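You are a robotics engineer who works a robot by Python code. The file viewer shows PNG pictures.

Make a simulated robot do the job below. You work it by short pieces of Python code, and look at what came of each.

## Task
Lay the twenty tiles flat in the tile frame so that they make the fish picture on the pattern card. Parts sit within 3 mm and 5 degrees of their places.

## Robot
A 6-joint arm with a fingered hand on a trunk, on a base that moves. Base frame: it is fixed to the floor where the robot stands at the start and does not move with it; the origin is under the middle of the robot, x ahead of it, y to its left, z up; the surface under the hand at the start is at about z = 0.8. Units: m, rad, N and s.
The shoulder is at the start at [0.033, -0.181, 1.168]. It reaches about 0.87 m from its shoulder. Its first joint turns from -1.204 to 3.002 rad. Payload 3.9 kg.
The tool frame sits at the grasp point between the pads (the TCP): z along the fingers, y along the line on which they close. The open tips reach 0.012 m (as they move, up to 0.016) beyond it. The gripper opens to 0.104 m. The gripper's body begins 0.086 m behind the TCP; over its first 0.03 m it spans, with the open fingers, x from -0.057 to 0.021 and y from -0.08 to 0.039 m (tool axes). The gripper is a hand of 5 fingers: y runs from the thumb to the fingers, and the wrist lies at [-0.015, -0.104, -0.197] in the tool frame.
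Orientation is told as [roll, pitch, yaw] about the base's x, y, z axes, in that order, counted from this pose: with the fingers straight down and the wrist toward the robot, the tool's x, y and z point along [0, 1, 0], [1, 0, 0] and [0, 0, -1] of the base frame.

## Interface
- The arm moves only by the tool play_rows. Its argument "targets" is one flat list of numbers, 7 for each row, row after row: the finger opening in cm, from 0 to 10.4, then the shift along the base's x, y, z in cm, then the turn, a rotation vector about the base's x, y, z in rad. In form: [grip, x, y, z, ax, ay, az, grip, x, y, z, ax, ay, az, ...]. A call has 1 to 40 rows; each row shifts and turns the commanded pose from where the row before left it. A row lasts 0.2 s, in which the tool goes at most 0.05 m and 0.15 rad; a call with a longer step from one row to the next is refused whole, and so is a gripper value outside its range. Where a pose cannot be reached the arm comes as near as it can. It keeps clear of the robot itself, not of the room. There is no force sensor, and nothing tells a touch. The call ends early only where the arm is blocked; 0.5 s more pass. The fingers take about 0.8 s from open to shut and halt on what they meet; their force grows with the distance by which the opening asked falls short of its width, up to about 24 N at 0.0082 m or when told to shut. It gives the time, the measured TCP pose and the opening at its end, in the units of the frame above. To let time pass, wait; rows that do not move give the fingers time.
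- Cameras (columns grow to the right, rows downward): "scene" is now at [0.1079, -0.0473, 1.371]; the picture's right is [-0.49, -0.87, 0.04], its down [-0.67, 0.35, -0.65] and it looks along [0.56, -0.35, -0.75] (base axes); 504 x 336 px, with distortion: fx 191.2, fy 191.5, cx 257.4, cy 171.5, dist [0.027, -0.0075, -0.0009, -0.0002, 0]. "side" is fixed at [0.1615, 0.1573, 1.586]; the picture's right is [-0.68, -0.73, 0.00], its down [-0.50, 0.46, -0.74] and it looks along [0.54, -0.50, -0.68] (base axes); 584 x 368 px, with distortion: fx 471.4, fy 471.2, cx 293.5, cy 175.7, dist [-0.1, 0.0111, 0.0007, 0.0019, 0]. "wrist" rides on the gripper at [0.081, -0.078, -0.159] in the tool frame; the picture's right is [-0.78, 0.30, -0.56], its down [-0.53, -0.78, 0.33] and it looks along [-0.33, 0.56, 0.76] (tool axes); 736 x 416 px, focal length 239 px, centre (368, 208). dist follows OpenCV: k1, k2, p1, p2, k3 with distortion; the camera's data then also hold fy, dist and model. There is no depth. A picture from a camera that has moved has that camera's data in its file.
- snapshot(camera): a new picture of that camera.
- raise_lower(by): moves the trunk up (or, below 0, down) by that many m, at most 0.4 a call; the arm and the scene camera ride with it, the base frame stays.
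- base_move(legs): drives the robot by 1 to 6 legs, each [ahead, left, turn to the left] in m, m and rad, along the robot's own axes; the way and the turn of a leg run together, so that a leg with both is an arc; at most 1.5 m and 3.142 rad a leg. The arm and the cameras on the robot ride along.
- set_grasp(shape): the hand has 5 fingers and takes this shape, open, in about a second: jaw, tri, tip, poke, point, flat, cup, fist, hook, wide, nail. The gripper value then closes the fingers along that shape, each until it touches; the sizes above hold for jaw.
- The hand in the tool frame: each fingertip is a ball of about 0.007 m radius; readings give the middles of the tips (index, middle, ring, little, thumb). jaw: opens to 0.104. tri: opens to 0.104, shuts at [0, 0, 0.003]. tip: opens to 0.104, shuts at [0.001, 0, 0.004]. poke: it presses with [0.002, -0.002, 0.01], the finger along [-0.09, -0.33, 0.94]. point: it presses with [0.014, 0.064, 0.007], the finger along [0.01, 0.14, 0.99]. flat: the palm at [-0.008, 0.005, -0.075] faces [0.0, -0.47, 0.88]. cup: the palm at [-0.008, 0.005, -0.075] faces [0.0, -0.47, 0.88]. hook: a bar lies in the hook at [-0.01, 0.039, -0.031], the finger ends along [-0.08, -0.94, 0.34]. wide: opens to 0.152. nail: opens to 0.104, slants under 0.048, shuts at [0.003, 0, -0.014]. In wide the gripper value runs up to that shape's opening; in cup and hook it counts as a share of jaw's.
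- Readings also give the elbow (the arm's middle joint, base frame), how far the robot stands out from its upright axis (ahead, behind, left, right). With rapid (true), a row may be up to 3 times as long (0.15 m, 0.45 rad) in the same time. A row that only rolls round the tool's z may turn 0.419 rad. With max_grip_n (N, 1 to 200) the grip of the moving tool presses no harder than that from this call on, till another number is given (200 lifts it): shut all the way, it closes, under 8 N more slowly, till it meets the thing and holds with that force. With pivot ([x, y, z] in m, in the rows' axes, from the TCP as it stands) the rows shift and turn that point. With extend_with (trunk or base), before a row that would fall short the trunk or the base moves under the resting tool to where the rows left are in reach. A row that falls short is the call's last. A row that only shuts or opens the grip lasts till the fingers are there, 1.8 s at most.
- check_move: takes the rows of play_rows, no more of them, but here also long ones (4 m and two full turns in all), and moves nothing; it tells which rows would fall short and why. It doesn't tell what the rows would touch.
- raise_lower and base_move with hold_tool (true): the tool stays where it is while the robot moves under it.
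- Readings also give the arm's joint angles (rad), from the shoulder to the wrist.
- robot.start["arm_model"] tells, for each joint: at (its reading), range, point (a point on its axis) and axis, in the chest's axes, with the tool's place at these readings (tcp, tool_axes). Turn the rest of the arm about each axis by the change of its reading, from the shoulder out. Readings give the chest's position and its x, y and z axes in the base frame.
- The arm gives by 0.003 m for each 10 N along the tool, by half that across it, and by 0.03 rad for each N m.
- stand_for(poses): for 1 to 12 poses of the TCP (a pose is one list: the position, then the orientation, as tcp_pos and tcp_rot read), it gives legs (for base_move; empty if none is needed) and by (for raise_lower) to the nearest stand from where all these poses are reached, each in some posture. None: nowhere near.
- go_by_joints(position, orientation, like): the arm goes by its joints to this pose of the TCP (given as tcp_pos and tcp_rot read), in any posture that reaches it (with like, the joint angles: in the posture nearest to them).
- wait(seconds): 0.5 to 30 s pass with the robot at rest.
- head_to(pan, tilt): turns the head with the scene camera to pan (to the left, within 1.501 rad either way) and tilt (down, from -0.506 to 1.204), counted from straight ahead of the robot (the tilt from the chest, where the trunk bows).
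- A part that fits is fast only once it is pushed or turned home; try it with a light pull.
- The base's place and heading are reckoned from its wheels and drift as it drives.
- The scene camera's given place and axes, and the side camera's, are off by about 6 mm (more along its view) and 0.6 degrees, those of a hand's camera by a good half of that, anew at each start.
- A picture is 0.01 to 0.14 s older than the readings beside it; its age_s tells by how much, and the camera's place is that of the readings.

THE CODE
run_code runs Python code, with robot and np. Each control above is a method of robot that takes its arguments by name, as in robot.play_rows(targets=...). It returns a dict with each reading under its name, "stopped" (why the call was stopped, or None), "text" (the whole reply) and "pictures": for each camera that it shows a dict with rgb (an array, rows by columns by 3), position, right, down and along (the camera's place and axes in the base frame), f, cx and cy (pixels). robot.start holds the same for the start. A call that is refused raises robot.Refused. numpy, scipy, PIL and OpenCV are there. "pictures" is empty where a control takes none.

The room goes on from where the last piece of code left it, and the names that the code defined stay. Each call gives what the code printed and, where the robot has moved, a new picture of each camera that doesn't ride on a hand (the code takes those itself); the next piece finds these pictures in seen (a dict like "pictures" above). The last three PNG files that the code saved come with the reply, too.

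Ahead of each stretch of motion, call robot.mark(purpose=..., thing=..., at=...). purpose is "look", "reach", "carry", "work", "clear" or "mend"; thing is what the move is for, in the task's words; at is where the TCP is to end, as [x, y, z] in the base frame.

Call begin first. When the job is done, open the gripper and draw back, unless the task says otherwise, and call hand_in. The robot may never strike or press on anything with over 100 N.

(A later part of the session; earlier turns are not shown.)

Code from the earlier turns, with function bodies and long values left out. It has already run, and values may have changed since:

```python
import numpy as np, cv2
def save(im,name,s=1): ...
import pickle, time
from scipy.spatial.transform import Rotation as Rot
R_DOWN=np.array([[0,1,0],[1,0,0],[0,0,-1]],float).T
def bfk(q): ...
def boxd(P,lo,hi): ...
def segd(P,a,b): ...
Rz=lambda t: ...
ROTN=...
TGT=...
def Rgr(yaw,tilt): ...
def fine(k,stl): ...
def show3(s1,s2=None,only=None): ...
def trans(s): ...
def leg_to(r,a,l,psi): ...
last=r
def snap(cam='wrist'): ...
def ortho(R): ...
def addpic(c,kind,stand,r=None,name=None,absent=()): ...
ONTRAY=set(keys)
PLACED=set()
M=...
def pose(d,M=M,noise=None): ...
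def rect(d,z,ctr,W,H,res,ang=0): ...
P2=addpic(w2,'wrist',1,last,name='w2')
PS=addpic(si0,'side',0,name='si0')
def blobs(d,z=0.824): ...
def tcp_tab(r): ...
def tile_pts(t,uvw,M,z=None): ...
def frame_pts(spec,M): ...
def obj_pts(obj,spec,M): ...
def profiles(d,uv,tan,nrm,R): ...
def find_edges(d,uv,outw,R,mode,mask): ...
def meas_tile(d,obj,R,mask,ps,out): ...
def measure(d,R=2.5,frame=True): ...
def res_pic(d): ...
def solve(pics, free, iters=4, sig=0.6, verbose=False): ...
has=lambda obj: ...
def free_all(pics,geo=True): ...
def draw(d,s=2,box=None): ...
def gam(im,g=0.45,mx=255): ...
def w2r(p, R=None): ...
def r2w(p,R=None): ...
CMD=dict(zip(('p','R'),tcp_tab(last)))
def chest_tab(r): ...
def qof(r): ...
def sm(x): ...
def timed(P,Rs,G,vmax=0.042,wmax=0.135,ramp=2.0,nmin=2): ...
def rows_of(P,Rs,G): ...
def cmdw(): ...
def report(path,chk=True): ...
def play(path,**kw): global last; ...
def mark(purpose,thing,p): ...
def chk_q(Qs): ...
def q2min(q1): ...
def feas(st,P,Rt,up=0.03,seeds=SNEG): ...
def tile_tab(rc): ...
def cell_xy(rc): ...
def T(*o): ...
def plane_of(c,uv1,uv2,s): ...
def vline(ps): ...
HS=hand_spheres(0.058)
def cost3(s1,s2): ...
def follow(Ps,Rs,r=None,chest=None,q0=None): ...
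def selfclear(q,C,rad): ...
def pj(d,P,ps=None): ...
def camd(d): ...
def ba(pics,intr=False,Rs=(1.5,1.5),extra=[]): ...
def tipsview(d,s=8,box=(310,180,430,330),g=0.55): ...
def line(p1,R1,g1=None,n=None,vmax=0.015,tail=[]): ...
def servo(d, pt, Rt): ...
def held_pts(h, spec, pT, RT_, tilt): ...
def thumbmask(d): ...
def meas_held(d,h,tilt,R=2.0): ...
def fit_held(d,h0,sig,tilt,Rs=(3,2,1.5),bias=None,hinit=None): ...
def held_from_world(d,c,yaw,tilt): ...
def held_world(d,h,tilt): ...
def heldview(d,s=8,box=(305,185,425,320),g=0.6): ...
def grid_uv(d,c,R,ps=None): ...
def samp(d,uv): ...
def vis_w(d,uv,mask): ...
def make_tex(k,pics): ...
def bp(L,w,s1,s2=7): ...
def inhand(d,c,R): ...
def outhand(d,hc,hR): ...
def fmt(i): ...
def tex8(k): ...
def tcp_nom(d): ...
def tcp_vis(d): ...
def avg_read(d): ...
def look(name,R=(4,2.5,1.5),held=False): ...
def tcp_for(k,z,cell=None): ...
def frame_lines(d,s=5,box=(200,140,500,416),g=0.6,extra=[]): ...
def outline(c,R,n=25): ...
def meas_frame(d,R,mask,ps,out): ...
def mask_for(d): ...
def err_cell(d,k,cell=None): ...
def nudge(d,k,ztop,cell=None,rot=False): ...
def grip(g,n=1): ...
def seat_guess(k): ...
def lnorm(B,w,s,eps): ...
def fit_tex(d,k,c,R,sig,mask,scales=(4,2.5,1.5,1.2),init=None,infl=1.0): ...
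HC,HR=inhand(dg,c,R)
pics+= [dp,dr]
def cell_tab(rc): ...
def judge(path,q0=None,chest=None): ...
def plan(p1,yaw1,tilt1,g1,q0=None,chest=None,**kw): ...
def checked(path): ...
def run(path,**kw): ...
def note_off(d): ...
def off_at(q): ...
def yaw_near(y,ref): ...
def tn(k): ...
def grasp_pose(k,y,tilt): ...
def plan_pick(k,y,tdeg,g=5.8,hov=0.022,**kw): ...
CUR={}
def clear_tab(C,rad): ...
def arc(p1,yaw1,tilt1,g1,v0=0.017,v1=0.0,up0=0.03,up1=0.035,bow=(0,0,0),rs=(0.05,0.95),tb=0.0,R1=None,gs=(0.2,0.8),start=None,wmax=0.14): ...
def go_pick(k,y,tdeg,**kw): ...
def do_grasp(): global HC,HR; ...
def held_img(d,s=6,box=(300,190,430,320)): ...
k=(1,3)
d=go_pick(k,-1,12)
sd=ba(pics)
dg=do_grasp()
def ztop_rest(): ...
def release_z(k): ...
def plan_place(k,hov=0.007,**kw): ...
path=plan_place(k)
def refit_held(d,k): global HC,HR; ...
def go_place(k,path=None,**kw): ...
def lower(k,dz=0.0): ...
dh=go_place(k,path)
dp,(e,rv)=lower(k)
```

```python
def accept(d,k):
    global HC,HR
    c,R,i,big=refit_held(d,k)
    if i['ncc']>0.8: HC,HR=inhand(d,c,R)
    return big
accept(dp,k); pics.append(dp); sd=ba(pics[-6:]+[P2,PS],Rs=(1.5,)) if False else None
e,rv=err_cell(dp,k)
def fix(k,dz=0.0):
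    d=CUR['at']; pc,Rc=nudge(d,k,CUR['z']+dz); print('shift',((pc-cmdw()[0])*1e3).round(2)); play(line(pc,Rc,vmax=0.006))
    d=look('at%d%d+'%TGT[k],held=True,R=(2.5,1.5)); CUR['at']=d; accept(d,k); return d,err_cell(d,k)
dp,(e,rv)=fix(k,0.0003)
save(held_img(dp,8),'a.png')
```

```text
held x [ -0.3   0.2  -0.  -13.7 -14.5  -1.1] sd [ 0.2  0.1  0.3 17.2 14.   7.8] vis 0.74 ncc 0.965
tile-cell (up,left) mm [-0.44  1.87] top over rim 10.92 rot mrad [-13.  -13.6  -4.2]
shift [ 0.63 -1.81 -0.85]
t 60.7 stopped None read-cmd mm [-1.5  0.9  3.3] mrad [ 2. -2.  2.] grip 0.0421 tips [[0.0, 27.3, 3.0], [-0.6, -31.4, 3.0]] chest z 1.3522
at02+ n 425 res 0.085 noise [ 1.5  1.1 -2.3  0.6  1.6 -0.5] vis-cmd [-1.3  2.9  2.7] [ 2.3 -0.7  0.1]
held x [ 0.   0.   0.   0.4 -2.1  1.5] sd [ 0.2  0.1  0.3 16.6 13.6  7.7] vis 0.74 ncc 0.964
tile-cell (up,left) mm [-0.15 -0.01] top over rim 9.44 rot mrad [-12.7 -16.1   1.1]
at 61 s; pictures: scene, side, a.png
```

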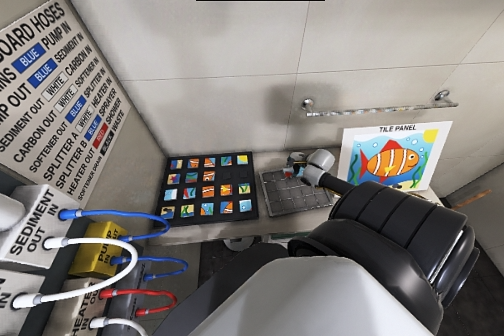

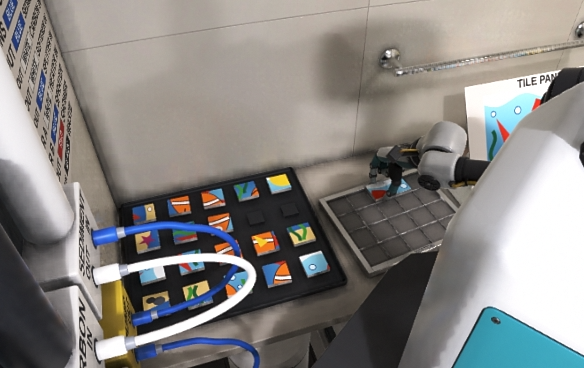

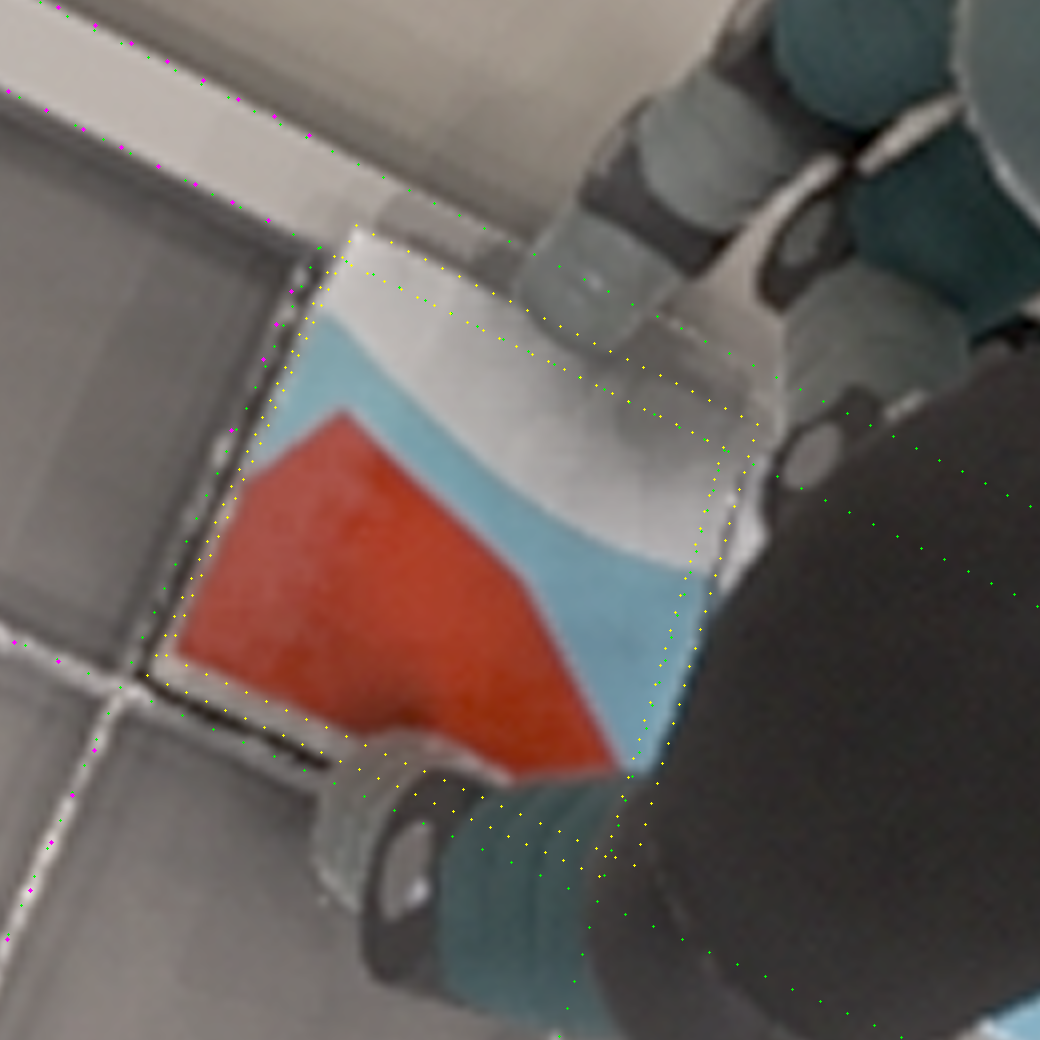

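```python
def seat_guess(k): return np.r_[cell_xy(TGT[k]),ztop_rest()],Rz(M['frame'][2]+ROTN[k]*np.pi/2)
def seat(d,k,mask=None):
    mask=mask_for(d) if mask is None else mask; f=M['frame']; out=[]
    for nm,sig in (('flat',[.002,.002,.0001,.001,.001,.04]),('free',[.002,.002,.002,.05,.05,.04])):
        c,R,i=fit_tex(d,k,*seat_guess(k),sig,mask); x=np.r_[Rz(-f[2])@i['x'][:3],Rz(-f[2])@i['x'][3:]]
        print(' seat',k,nm,(x*1e3).round(1),'sd',(i['sd']*1e3).round(1),'vis',i['vis'],'ncc',i['ncc']); out.append((c,R,x,i))
    return out
def release(k,g=5.4):
    mark('clear',tn(k),cmdw()[0]+[0,0,0.02]); r=grip(g); assert r['stopped'] is None
    d=look('rel%d%d'%TGT[k],held=True,R=(2.5,1.5)); d.pop('xmask'); CUR['rel']=d
    o=seat(d,k); c,R,x,i=o[0]
    PLACED.add(k); d['placed'].add(k); M['placed'][k]=np.r_[c[:2],M['frame'][2]+ROTN[k]*np.pi/2+x[5]]; pics.append(d)
    for R_ in (1.5,1.2): measure(d,R_); solve([d],[(M['placed'][k],M['placed'][k].copy(),[.001,.001,.02],lambda d:True)],2)
    print(' edges',(Rz(-M['frame'][2])[:2,:2]@(M['placed'][k][:2]-cell_xy(TGT[k]))*1e3).round(2))
    save(np.hstack([held_img(CUR['at']),frame_lines(d,6,(300,190,430,320),extra=[outline(*seat_guess(k))[:100]])]),'a.png'); return d
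dr=release(k)
```

```text
t 62.0 stopped None read-cmd mm [-1.   1.8  2.6] mrad [ 2. -2.  2.] grip 0.0544 tips [[0.3, 34.3, 4.6], [0.4, -35.6, 3.5]] chest z 1.3521
rel02 n 425 res 0.085 noise [ 1.5  0.7  1.6  0.7  0.5 -0.2] vis-cmd [-0.7  2.2  2.4] [ 2.7 -0.8  4. ]
 seat (1, 3) flat [ 0.3 -0.3  0.  -0.  -0.  -9.7] sd [0.1 0.1 0.1 1.  1.  2.8] vis 0.71 ncc 0.968
 seat (1, 3) free [  0.5  -0.3  -0.2   0.5 -10.5  -7.2] sd [ 0.4  0.1  0.7 23.7 17.  10.4] vis 0.71 ncc 0.968
 edges [-0.03  0.05]
at 62 s; pictures: scene, side, a.png
```

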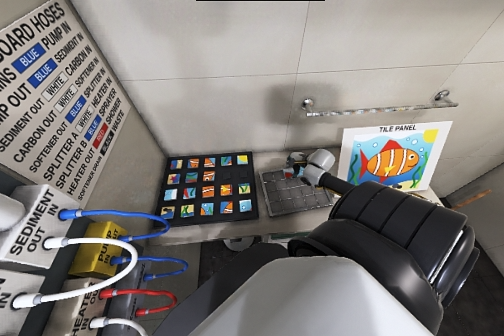

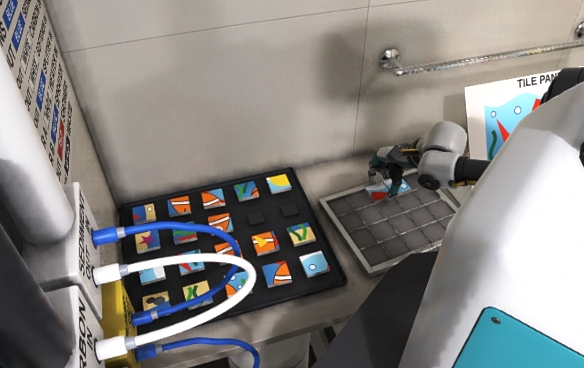

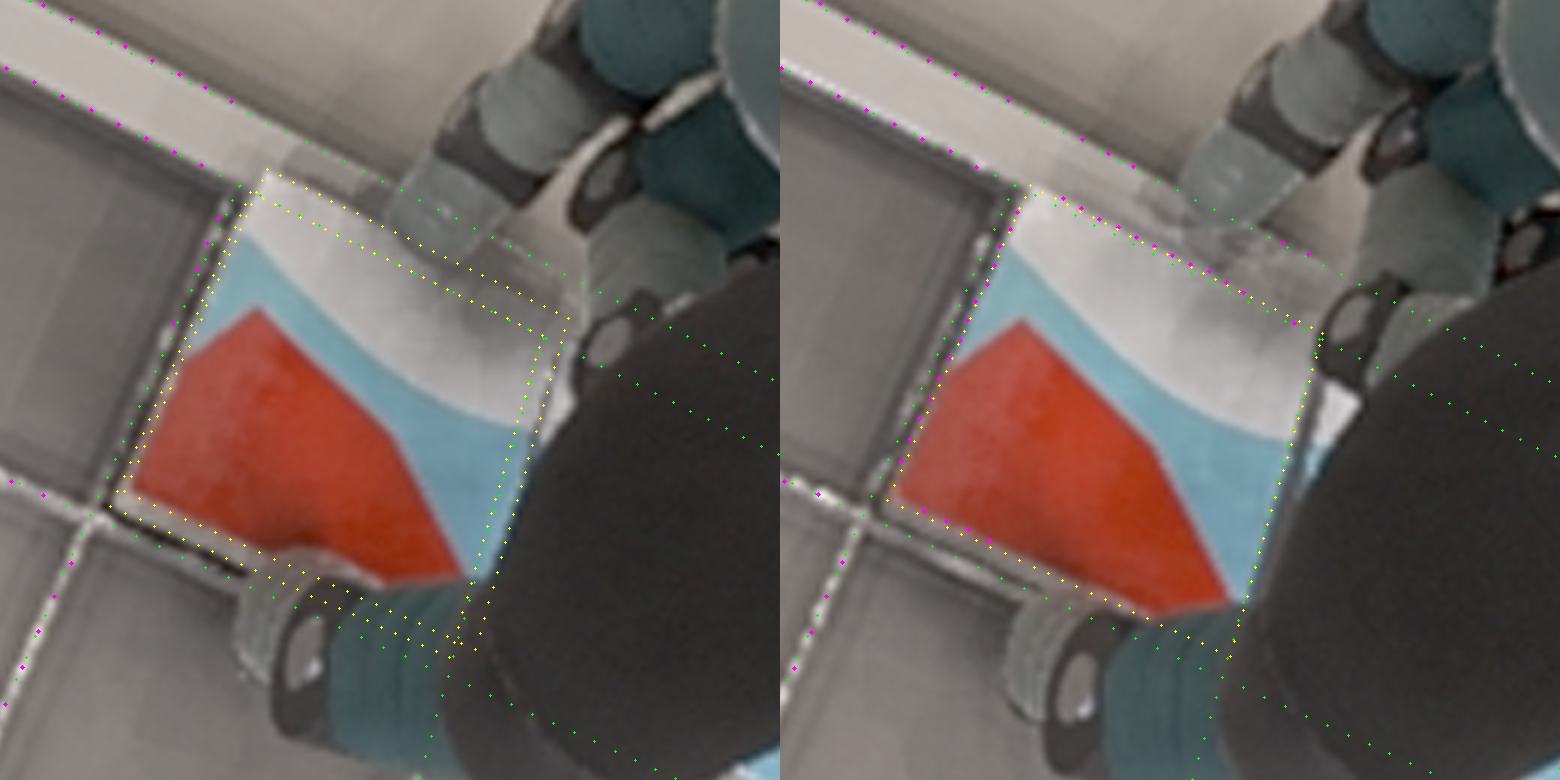

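```python
def plan_place(k,hov=0.004,**kw):
    z,zs=release_z(k); z=max(z+hov,ztop_rest()+0.0135); p,R=tcp_for(k,z); yaw=CUR['y']*np.pi/2+ROTN[k]*np.pi/2*CUR.get('sgn',1)+M['frame'][2]
    path=plan(p,yaw,CUR['tilt'],0,R1=R,v1=0.005,**kw); o=off_at(path['Q'][-1]); w=sm(np.linspace(0,1,len(path['G']))); path['P']=path['P']-w[:,None]*o
    return path
def window():
    keep=[x for x in pics if x['name'] in ('w0','w2','si0')]; rest=[x for x in pics if x['name'][:3] in ('hov','ove','rel')]
    return keep+rest[-22:]
k=(2,3); d=go_pick(k,1,0); sd=ba(window(),Rs=(1.5,)); print([round(sd[(id(M['ext']),i)]*1e3,2) for i in range(6)])
dg=do_grasp(); path=plan_place(k); save(held_img(dg),'a.png'); save(draw(d,2),'b.png')
```

```text
plan {'bow': (0, 0, 0), 'rs': (0.03, 0.97), 'tb': 0} bad 0 rows 15 {'back': 101, 'left': 242, 'hose': 194, 'rail': 108, 'card': 72, 'table': 137, 'q2': 297, 'cam': 2} qend [ 0.22  0.18  1.56  0.72 -1.42 -0.98]
t 66.1 stopped None read-cmd mm [-2.3  0.9  1.6] mrad [ 2. -4.  1.] grip 0.0577 tips [[-0.4, 36.1, 3.8], [0.7, -36.9, 3.2]] chest z 1.3508
hov23 n 607 res 0.066 noise [ 0.2 -0.  -0.2  1.4  0.5  0.6] vis-cmd [-1.1  1.   2.1] [ 1.2 -3.2  0.8]
to grasp mm [  0.1  -0.3 -22.7]
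geo [ 47.91 825.06   8.21   0.33] sd z 1.68 ext [ 3.4 -1.3 -1.4  0.1  0.   4. ] pix [-0.47 -0.05] [1.0005] stand {0: array([ 1.9, -0.5, -3.7]), 1: array([0., 0., 0.])}
frame [ 686.94 -228.82  107.43   50.88   -0.42   11.53  819.24  817.85] zp [0.8225]
  si0 513 0.064 [0. 0. 0. 0. 0. 0.]
  hover14 711 0.056 [-0.6  0.9 -0.2 -0.5  0.2 -0.4]
  over03 196 0.058 [0.1 0.3 0.1 0.3 0.1 0.4]
  rel03 198 0.055 [ 0.  -0.6  0.1 -0.3 -0.2  0.1]
  hov13 790 0.067 [-0.4  3.2  0.2  0.1 -0.4 -0.4]
  over02 458 0.069 [ 0.7 -0.2 -1.3 -0.1 -0.2 -0.4]
  rel02 451 0.06 [ 0.   0.6  1.2  0.2  0.5 -0.2]
  hov23 607 0.06 [ 0.2  0.3 -0.4  0.5  0.1  0.4]
[np.float64(1.07), np.float64(1.02), np.float64(1.34), np.float64(0.89), np.float64(0.68), np.float64(1.4)]
t 68.5 stopped None read-cmd mm [-2.4  0.8  2.5] mrad [ 3. -3.  1.] grip 0.0443 tips [[0.0, 27.7, 4.3], [-0.8, -31.2, 2.4]] chest z 1.3508
grip23 n 578 res 0.064 noise [-0.7 -0.4 -0.9  0.6 -0.  -0.1] vis-cmd [-2.3  0.6  2.4] [ 3.1 -2.7  1.1]
grip fit x [-0.6 -0.4  0.7  0.7 -4.2  0.6] sd [0.2 0.1 0.3 3.5 3.9 2. ] vis 0.74 ncc 0.964 HC [-0.1 -1.   0.7] sep 58.9 tips under top [3.5 1.7]
plan {'bow': (0, 0, 0), 'rs': (0.03, 0.97), 'tb': 0} bad 0 rows 15 {'back': 160, 'left': 243, 'hose': 196, 'rail': 176, 'card': 97, 'table': 127, 'q2': 278, 'cam': 2} qend [-0.71  0.77  1.91 -0.03 -0.73  1.16]
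at 68 s; pictures: scene, side, a.png, b.png
```

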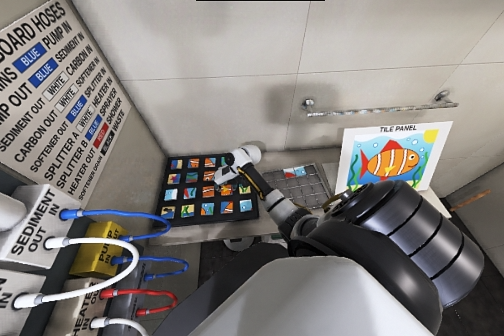

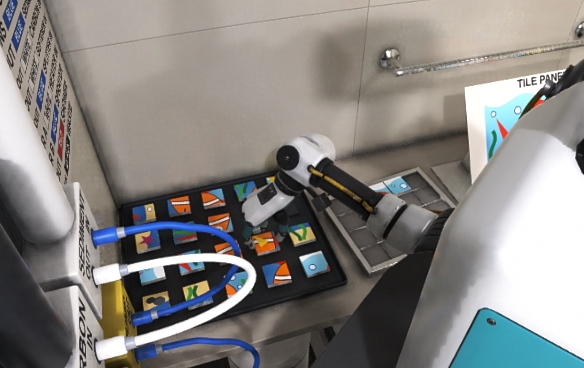

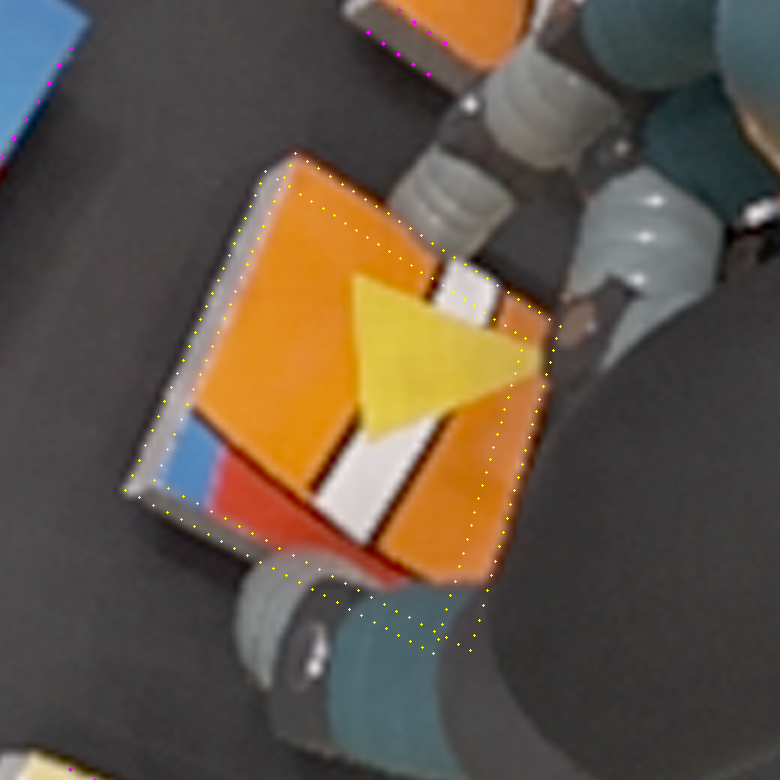

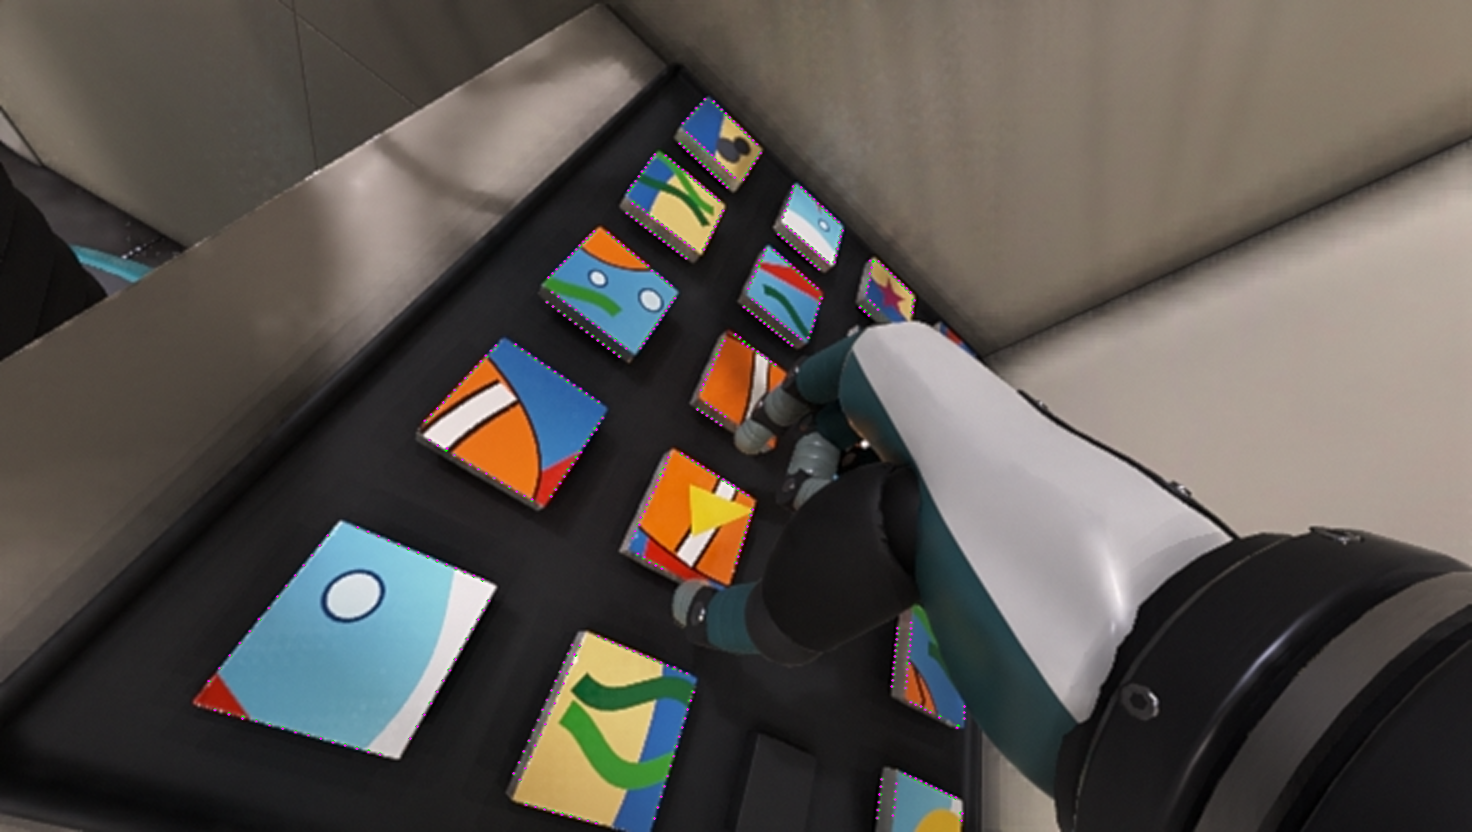

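```python
_mt=make_tex
def make_tex(k,p=None): return _mt(k,window())
def settle(k,tol=0.0005,maxfix=2):
    dh=CUR['over']; big=accept(dh,k); 
    dp,(e,rv)=lower(k); accept(dp,k); e,rv=err_cell(dp,k)
    for _ in range(maxfix):
        if np.abs(e[:2]).max()+0.024*max(0,abs(rv[2])-0.004)<=tol+0.0001: break
        dp,(e,rv)=fix(k,0.0003)
    return e,rv
dh=go_place(k,path); assert not CUR['fit'][3]
e,rv=settle(k); save(held_img(CUR['at']),'a.png')
if np.abs(e[:2]).max()<0.00065: dr=release(k)
```

```text
t 72.7 stopped None read-cmd mm [-0.3  1.3  2.4] mrad [-4. -2.  2.] grip 0.0436 tips [[0.0, 27.7, 4.3], [0.4, -30.4, 2.8]] chest z 1.3498
over22 n 529 res 0.082 noise [ 0.4 -0.4 -0.4 -0.9 -0.3 -0.2] vis-cmd [-2.1  1.   1.9] [-3.  -1.8  1.7]
held x [ 0.2 -0.  -0.1 11.5 -2.5 -2.9] sd [0.1 0.1 0.3 5.6 3.8 1.8] vis 0.75 ncc 0.961
tile-cell (up,left) mm [-1.29 -0.18] top over rim 16.6 rot mrad [-3.2 -1.4  1.7]
held x [ 0.2 -0.  -0.1 11.5 -2.5 -2.9] sd [0.1 0.1 0.3 5.6 3.8 1.8] vis 0.75 ncc 0.961
t 73.6 stopped None read-cmd mm [-1.4  1.2  3.3] mrad [ 1. -1.  2.] grip 0.0436 tips [[0.0, 27.7, 4.3], [0.4, -30.4, 2.8]] chest z 1.3498
at22 n 469 res 0.079 noise [ 0.  -1.8 -0.1  0.4  0.6 -0.1] vis-cmd [-1.8  1.7  3. ] [ 1.9 -3.4  1.5]
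held x [ 0.  -0.  -0.1  0.6 -1.   0.4] sd [0.1 0.1 0.3 5.9 3.9 1.9] vis 0.75 ncc 0.96
tile-cell (up,left) mm [0.39 0.65] top over rim 8.32 rot mrad [ 7.4 -5.4 -1.4]
held x [ 0.  -0.  -0.1  0.6 -1.   0.4] sd [0.1 0.1 0.3 5.9 3.9 1.9] vis 0.75 ncc 0.96
tile-cell (up,left) mm [0.42 0.61] top over rim 8.23 rot mrad [ 7.9 -6.5 -1. ]
shift [-0.36 -0.65 -0.63]
t 74.1 stopped None read-cmd mm [-2.6  0.9  3.3] mrad [ 1. -1.  2.] grip 0.0436 tips [[0.0, 27.7, 4.3], [0.4, -30.4, 2.8]] chest z 1.3498
at22+ n 469 res 0.082 noise [-0.2 -1.5 -0.5  0.8  0.1 -0.1] vis-cmd [-1.7  1.7  2.4] [ 1.9 -4.1  1.6]
held x [ 0.1 -0.1 -0.2 -1.9 -0.7  0. ] sd [0.1 0.1 0.3 5.7 3.9 1.9] vis 0.75 ncc 0.96
tile-cell (up,left) mm [ 0.18 -0.1 ] top over rim 6.91 rot mrad [ 5.8 -7.6 -1. ]
t 75.4 stopped None read-cmd mm [-2.7  0.9  3.4] mrad [ 1. -1.  2.] grip 0.0541 tips [[0.0, 33.9, 4.3], [-0.2, -35.2, 3.3]] chest z 1.3498
rel22 n 470 res 0.078 noise [-0.1 -1.2 -0.2  0.5  0.1 -0.3] vis-cmd [-2.1  1.7  2.3] [ 2.1 -3.7  1.9]
 seat (2, 3) flat [ 0.1 -0.3  0.1 -0.4 -0.1 -2.6] sd [0.1 0.  0.1 1.  1.  1.3] vis 0.7 ncc 0.968
 seat (2, 3) free [-0.3  0.1  0.9 -7.8  8.2 -5.4] sd [0.2 0.1 0.3 5.9 3.9 1.8] vis 0.7 ncc 0.969
 edges [-0.39 -0.54]
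at 75 s; pictures: scene, side, a.png
```

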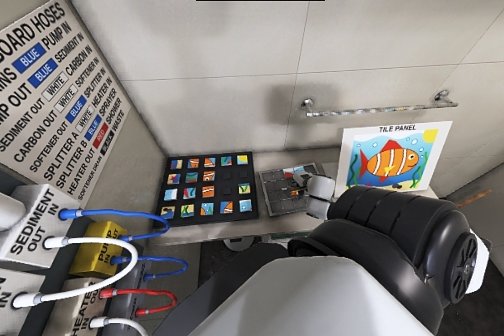

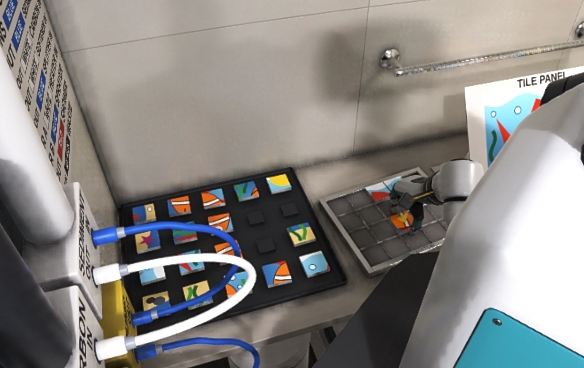

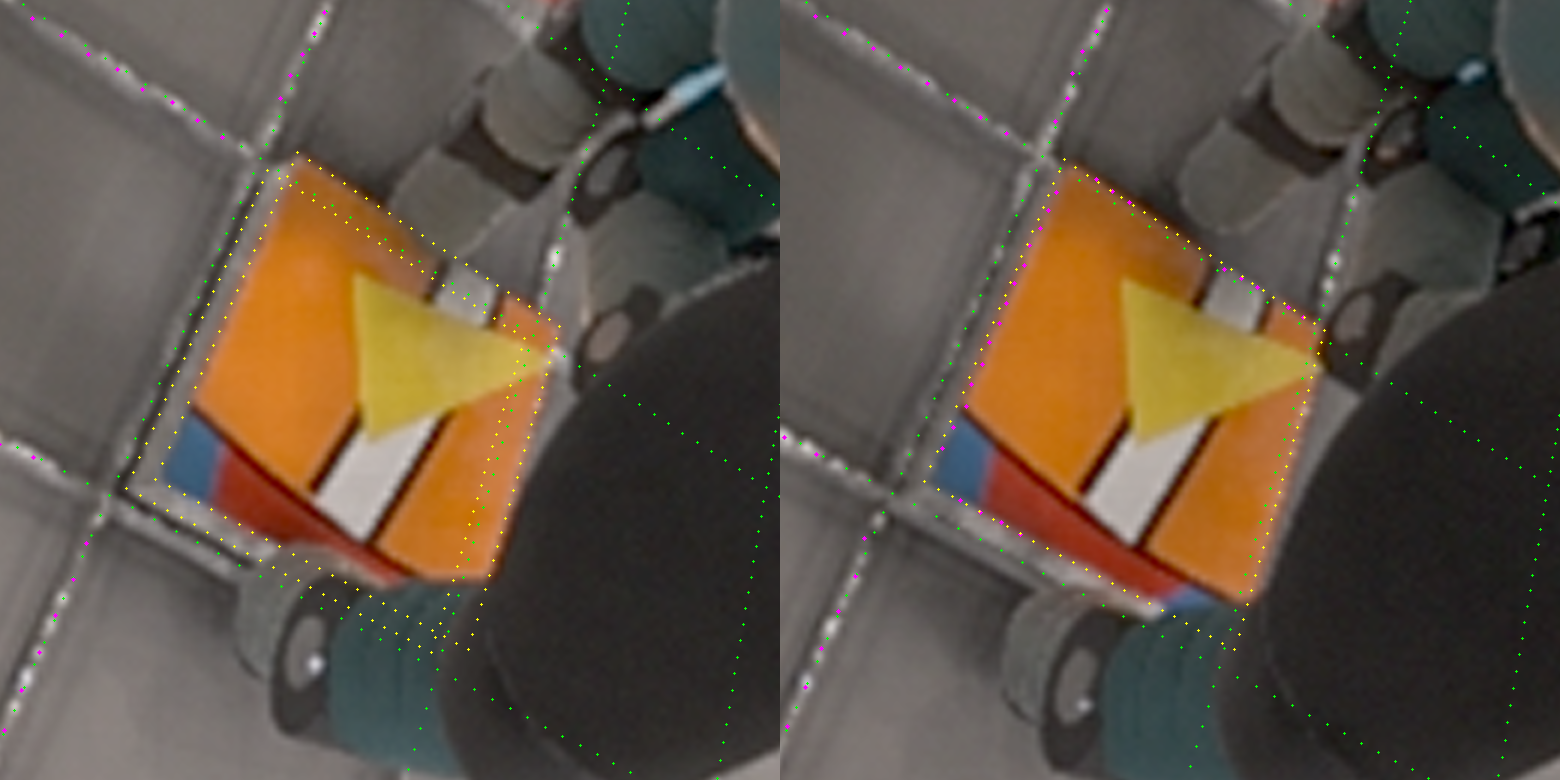

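```python
def do_grasp():
    global HC,HR
    k=CUR['k']; d=CUR['hov']; make_tex(k,pics)
    pg,Rg=grasp_pose(k,CUR['y'],CUR['tilt']); pc,Rc=servo(d,pg-[0,0,0.0003],Rg); assert np.linalg.norm((pc-cmdw()[0])[:2])<0.007
    r=play(line(pc,Rc,vmax=0.012,tail=[0.0]),max_grip_n=6); ONTRAY.discard(k)
    dg=look('grip%d%d'%k,R=(2.5,1.5),held=True); CUR['dg']=dg; note_off(dg)
    t=M['tile'][k]; c,R,i=fit_tex(dg,k,np.r_[t[:2],M['geo'][1]],Rz(t[2]),[.003,.003,.0002,.004,.004,.05],thumbmask(dg)); HC,HR=inhand(dg,c,R); CUR['H0']=(HC.copy(),HR.copy())
    ft=np.array(r['fingertips']); sep=ft[0,1]-ft[4,1]; pv,Rv=tcp_vis(dg)
    print('grip fit',fmt(i),'HC',(HC*1e3).round(1),'sep',round(sep*1e3,1),'tips under top',((c[2]-(pv+ft[[0,4]]@Rv.T)[:,2])*1e3).round(1))
    assert 0.055<sep<0.063 and i['ncc']>0.5
    return dg
def refit_held(d,k):
    c,R,i=fit_tex(d,k,*outhand(d,*CUR['H0']),[.001,.001,.0002,.02,.02,.02],thumbmask(d),scales=(2.5,1.5,1.2)); print(' held',fmt(i))
    big=np.abs(i['x'][:3]).max()>0.0012 or np.abs(i['x'][3:]).max()>0.04
    return c,R,i,big
def go_place(k,path=None,**kw):
    path=path or plan_place(k,**kw); mark('carry',tn(k),tcp_for(k,release_z(k)[0])[0]); r=run(path)
    ft=np.array(r['fingertips']); assert ft[0,1]-ft[4,1]>0.055,'lost'
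    d=look('over%d%d'%TGT[k],held=True); note_off(d); pics.append(d); CUR['over']=d; CUR['big']=accept(d,k); err_cell(d,k); return d
def lower(k,dz=0.0):
    d=CUR['over']; z=release_z(k)[0]+dz; pp,Rp=tcp_for(k,z); pv,Rv=tcp_vis(d); pc0,Rc0=r2w(*d['cmd'])
    # correct the turn about the vertical only, and only beyond the wrist's play
    yw=Rot.from_matrix(Rp@Rv.T).as_rotvec()[2]; yw=np.sign(yw)*max(abs(yw)-0.003,0); Rc=Rz(yw)@Rc0
    pc,_=nudge(d,k,z-0.0005); assert np.linalg.norm((pc-pc0)[:2])<0.007
    play(line(pc,Rc,vmax=0.006)); d=look('at%d%d'%TGT[k],held=True,R=(2.5,1.5)); CUR['at']=d; CUR['z']=z; accept(d,k); return d,err_cell(d,k)
def settle(k,tol=0.0006,maxfix=2):
    dp,(e,rv)=lower(k)
    for _ in range(maxfix):
        if np.abs(e[:2]).max()+0.024*max(0,abs(rv[2])-0.005)<=tol: break
        dp,(e,rv)=fix(k,0.0003)
    return e,rv
k=(2,2); d=go_pick(k,1,0); sd=ba(window(),Rs=(1.5,))
dg=do_grasp(); print(release_z(k)); dh=go_place(k); assert not CUR['big']
e,rv=settle(k); save(held_img(CUR['at'],8),'a.png'); save(draw(CUR['at'],2),'b.png')
```

```text
plan {'bow': (0, 0, 0), 'rs': (0.03, 0.97), 'tb': 0} bad 0 rows 16 {'back': 164, 'left': 164, 'hose': 130, 'rail': 178, 'card': 96, 'table': 125, 'q2': 147, 'cam': 2} qend [ 0.36  0.    1.39  0.55 -1.39 -1.  ]
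t 79.7 stopped None read-cmd mm [-1.6  0.4  2.4] mrad [1. 4. 2.] grip 0.0576 tips [[-0.3, 35.8, 3.9], [0.5, -37.2, 2.8]] chest z 1.3505
hov22 n 432 res 0.051 noise [-0.7  0.8 -0.  -0.5  0.9  0.6] vis-cmd [-2.2  1.   2.2] [-1.3  4.4  2.5]
to grasp mm [  0.7  -0.3 -22.2]
geo [ 47.82 824.93   8.19   0.35] sd z 1.47 ext [ 3.4 -1.1 -1.1  0.   0.1  4.4] pix [-0.47 -0.05] [1.0005] stand {0: array([ 2. , -0.4, -3.8]), 1: array([0., 0., 0.])}
frame [ 687.1  -228.82  107.37   50.9    -0.54   11.48  819.09  817.47] zp [0.8223]
  rel03 198 0.051 [-0.1 -0.6  0.1 -0.2 -0.1  0. ]
  hov13 793 0.072 [-0.1  3.2  0.3  0.2 -0.6 -0.4]
  over02 457 0.071 [ 0.7 -0.  -1.1 -0.1 -0.2 -0.4]
  rel02 453 0.063 [-0.   0.6  1.4  0.3  0.5 -0.1]
  hov23 607 0.058 [ 0.1  0.1 -0.4  0.7 -0.1  0.4]
  over22 529 0.068 [ 0.4 -0.2 -0.3 -0.8 -0.3 -0.2]
  rel22 496 0.058 [ 0.  -1.  -0.1  0.6  0.1 -0.2]
  hov22 432 0.05 [-0.4  0.5 -0.1 -0.3  0.5  0.5]
t 82.2 stopped None read-cmd mm [-0.8  0.3  3.8] mrad [-3.  1. -3.] grip 0.0423 tips [[0.8, 27.7, 4.2], [0.4, -30.6, 3.4]] chest z 1.3505
grip22 n 390 res 0.061 noise [-0.5  0.8 -0.5 -0.5  0.3 -0.3] vis-cmd [-1.9  0.5  2.2] [-3.2  1.8 -2.7]
grip fit x [-0.1 -0.4  0.1  0.2 -3.7  4. ] sd [0.1 0.1 0.2 3.9 3.5 3.2] vis 0.74 ncc 0.938 HC [-0.2 -0.9  0.8] sep 58.3 tips under top [3.5 2.6]
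(np.float64(0.8325171385492653), [np.float64(0.8222905300074861), np.float64(0.8222905300074861)])
plan {'bow': (0, 0, 0), 'rs': (0.03, 0.97), 'tb': 0} bad 0 rows 16 {'back': 146, 'left': 164, 'hose': 132, 'rail': 145, 'card': 101, 'table': 131, 'q2': 152, 'cam': 2} qend [-0.53  0.76  1.81  0.12 -0.77  0.99]
t 85.9 stopped None read-cmd mm [-3.5 -0.5  3. ] mrad [ 2. -2. -1.] grip 0.0419 tips [[0.8, 27.7, 4.2], [0.4, -30.6, 3.4]] chest z 1.3497
over12 n 461 res 0.065 noise [ 1.7 -0.9  0.1  0.6  1.2 -0.5] vis-cmd [-2.8  0.8  2.5] [ 3.7 -4.1  0.2]
 held x [ -0.2  -0.1  -0.  -11.5   3.7  -2.3] sd [ 0.1  0.1  0.2  6.5 10.7  6.8] vis 0.74 ncc 0.941
tile-cell (up,left) mm [-1.59 -0.23] top over rim 17.84 rot mrad [-7.8  0.4 -2.1]
t 87.6 stopped None read-cmd mm [-0.3  0.1  2.2] mrad [ 2. -4. -1.] grip 0.0419 tips [[0.8, 27.7, 4.2], [0.4, -30.6, 3.4]] chest z 1.3497
at12 n 443 res 0.067 noise [-0.3 -0.2  1.2 -0.6 -0.1  0.7] vis-cmd [-1.6  0.6  2.9] [ 3.5 -4.3  0.8]
 held x [ -0.3  -0.1   0.  -10.9   9.2  -5.6] sd [ 0.1  0.1  0.2  6.7 10.7  6.7] vis 0.74 ncc 0.941
tile-cell (up,left) mm [ 1.16 -0.34] top over rim 13.38 rot mrad [-6.8  5.7 -4.7]
shift [-1.19  0.21  0.31]
t 87.9 stopped None read-cmd mm [ 0.3 -0.1  1.8] mrad [ 2. -4. -1.] grip 0.0419 tips [[0.8, 27.7, 4.2], [0.4, -30.6, 3.4]] chest z 1.3497
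at12+ n 435 res 0.066 noise [ 0.6 -0.8  1.1  0.2  0.9  0.3] vis-cmd [-0.3  1.   2.6] [ 3.1 -5.1  0.9]
 held x [ -0.2  -0.1   0.  -11.7  11.5  -7.4] sd [ 0.1  0.1  0.2  6.6 10.7  6.7] vis 0.74 ncc 0.94
tile-cell (up,left) mm [1.43 0.28] top over rim 13.33 rot mrad [-7.9  7.2 -6.5]
shift [-1.39 -0.43  0.35]
t 88.4 stopped None read-cmd mm [-1.6  0.8  2.9] mrad [ 2. -4. -1.] grip 0.0419 tips [[0.8, 27.7, 4.2], [0.4, -30.6, 3.4]] chest z 1.3497
at12+ n 436 res 0.065 noise [ 0.9 -1.4  1.3  0.7  0.6  0.3] vis-cmd [-0.8  1.3  2.8] [ 3.  -5.1  0.9]
 held x [ -0.3  -0.1   0.  -10.2   6.7  -4.5] sd [ 0.1  0.1  0.2  6.7 10.7  6.7] vis 0.74 ncc 0.941
tile-cell (up,left) mm [-0.59  0.4 ] top over rim 13.89 rot mrad [-7.   2.4 -3.7]
at 88 s; pictures: scene, side, a.png, b.png
```

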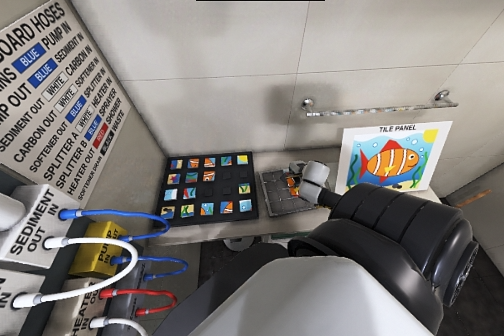

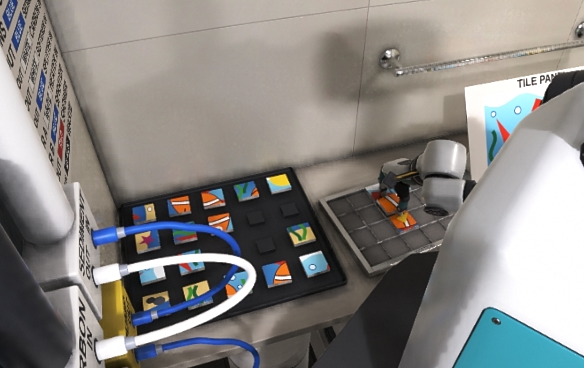

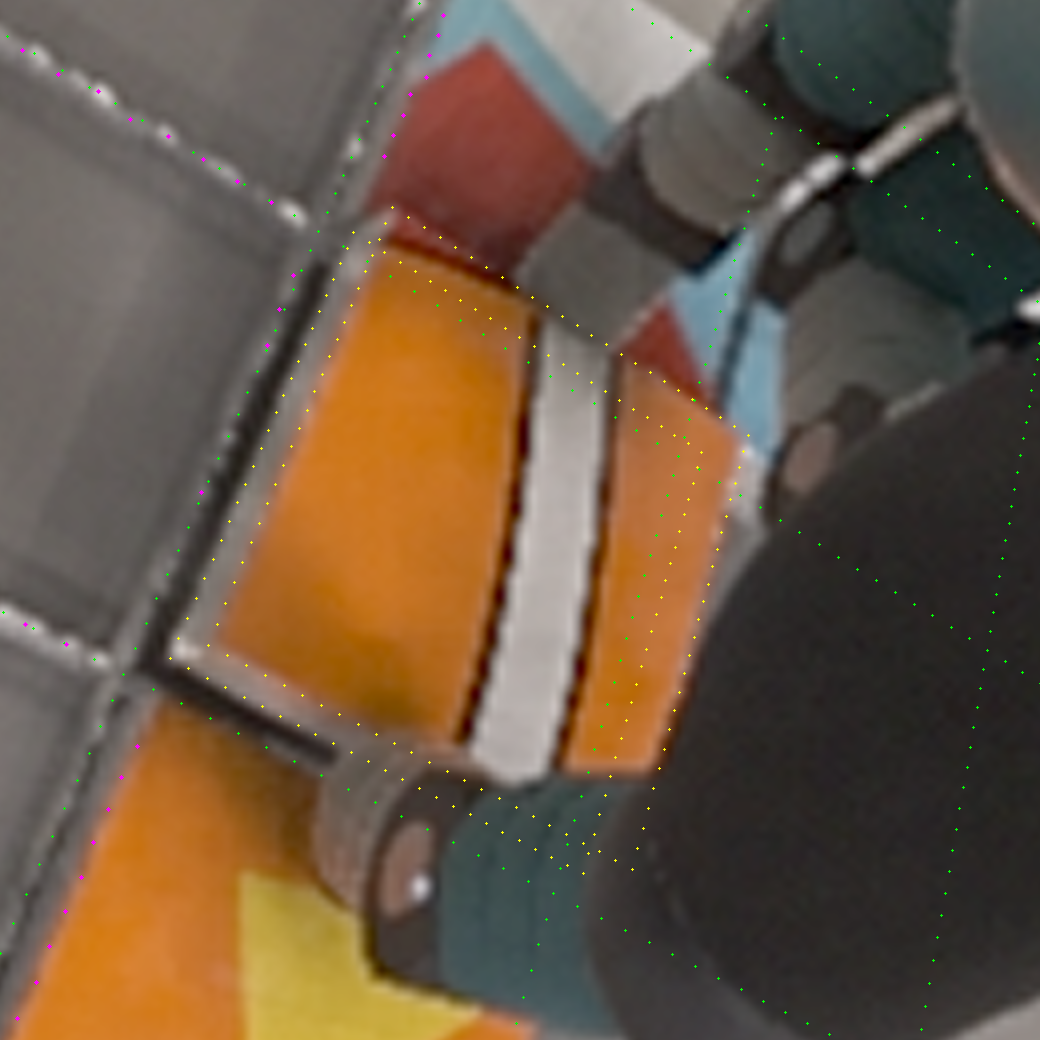

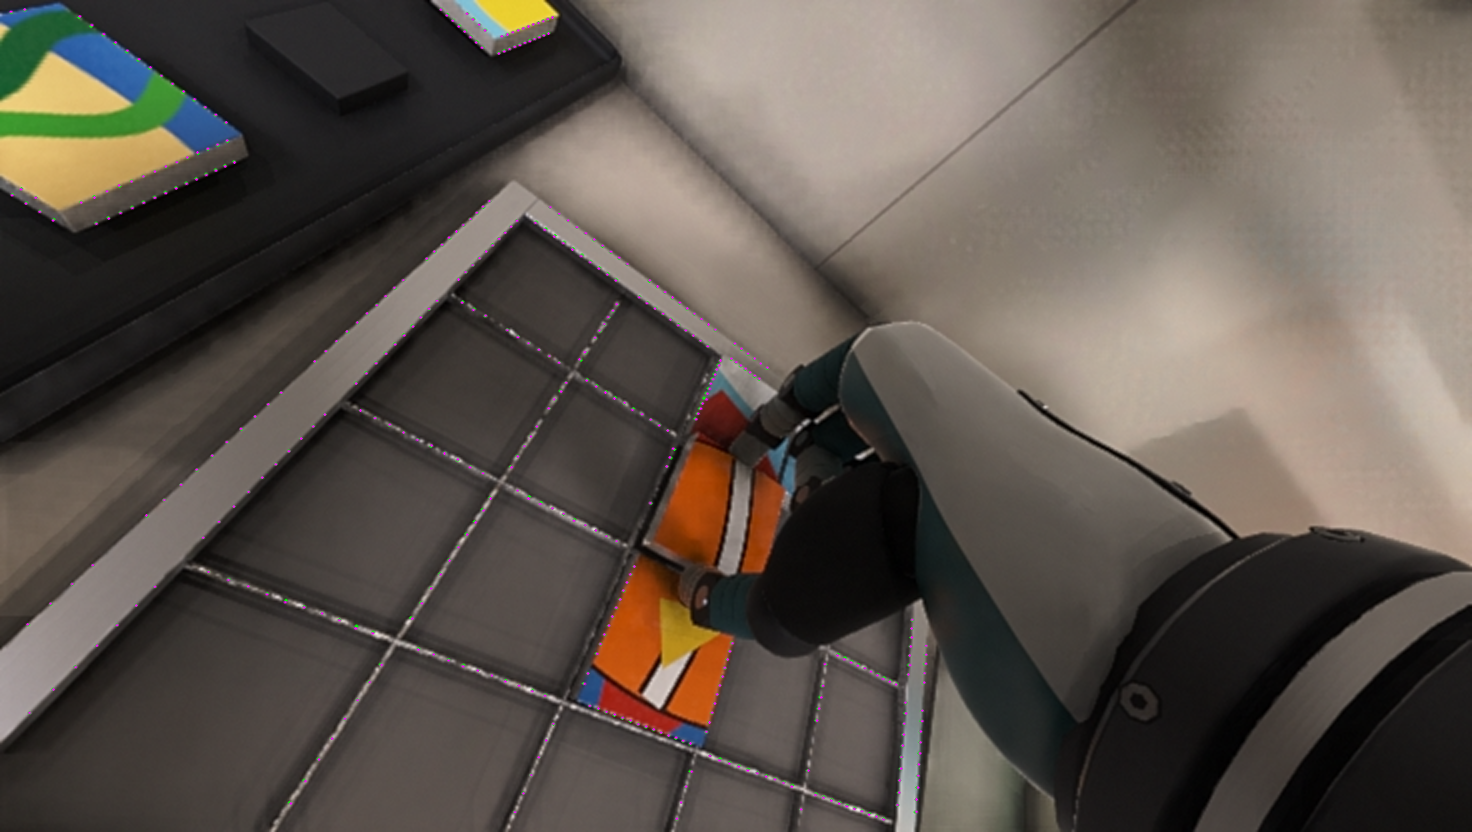

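```python
def line(p1,R1,g1=None,n=None,vmax=0.015,tail=[]):
    p0,R0=cmdw(); s=np.linspace(0,1,41); rv=Rot.from_matrix(R1@R0.T).as_rotvec(); g1=CMD['g'] if g1 is None else g1
    P=p0+s[:,None]*(np.asarray(p1)-p0); Rs=Rot.from_rotvec(s[:,None]*rv).as_matrix()@R0; G=CMD['g']+(g1-CMD['g'])*s
    P,Rs,G=timed(P,Rs,G,vmax=vmax,ramp=1.5,nmin=n or 1)
    for g in (tail or [g1,g1]): P=np.vstack([P,P[-1]]); Rs=np.concatenate([Rs,Rs[-1:]]); G=np.r_[G,g]
    return dict(P=P,R=Rs,G=G)
time.sleep(0.6)
dp=look('at12r',held=True,R=(2.5,1.5)); CUR['at']=dp; accept(dp,k); e,rv=err_cell(dp,k)
```

```text
at12r n 434 res 0.064 noise [ 0.9 -1.4  1.3  0.7  0.6  0.3] vis-cmd [-0.8  1.3  2.8] [ 3.  -5.1  0.9]
 held x [ -0.3  -0.    0.1 -10.2   3.   -2.4] sd [ 0.1  0.1  0.2  6.9 10.7  6.7] vis 0.74 ncc 0.941
tile-cell (up,left) mm [-0.59  0.42] top over rim 13.93 rot mrad [-7.4 -1.3 -1.5]
at 88 s; pictures: none, as the robot has not moved
```

```python
dp,(e,rv)=fix(k,-0.0002)
if np.abs(e[:2]).max()<0.0006: dr=release(k)
```

```text
shift [ 0.63 -0.35 -0.74]
t 89.1 stopped None read-cmd mm [-2.1  0.9  3.2] mrad [ 2. -4. -1.] grip 0.0419 tips [[0.8, 27.7, 4.2], [0.4, -30.6, 3.4]] chest z 1.3497
at12+ n 438 res 0.069 noise [ 0.9 -1.1  1.4  0.4  0.5  0.3] vis-cmd [-1.7  1.4  3. ] [ 3.3 -4.6  0.9]
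 held x [ -0.2  -0.1   0.  -10.5   3.1  -2.4] sd [ 0.1  0.1  0.2  7.  10.4  6.6] vis 0.74 ncc 0.94
tile-cell (up,left) mm [-0.85  0.08] top over rim 13.37 rot mrad [-7.3 -0.8 -1.5]
at 89 s; pictures: scene, side
```

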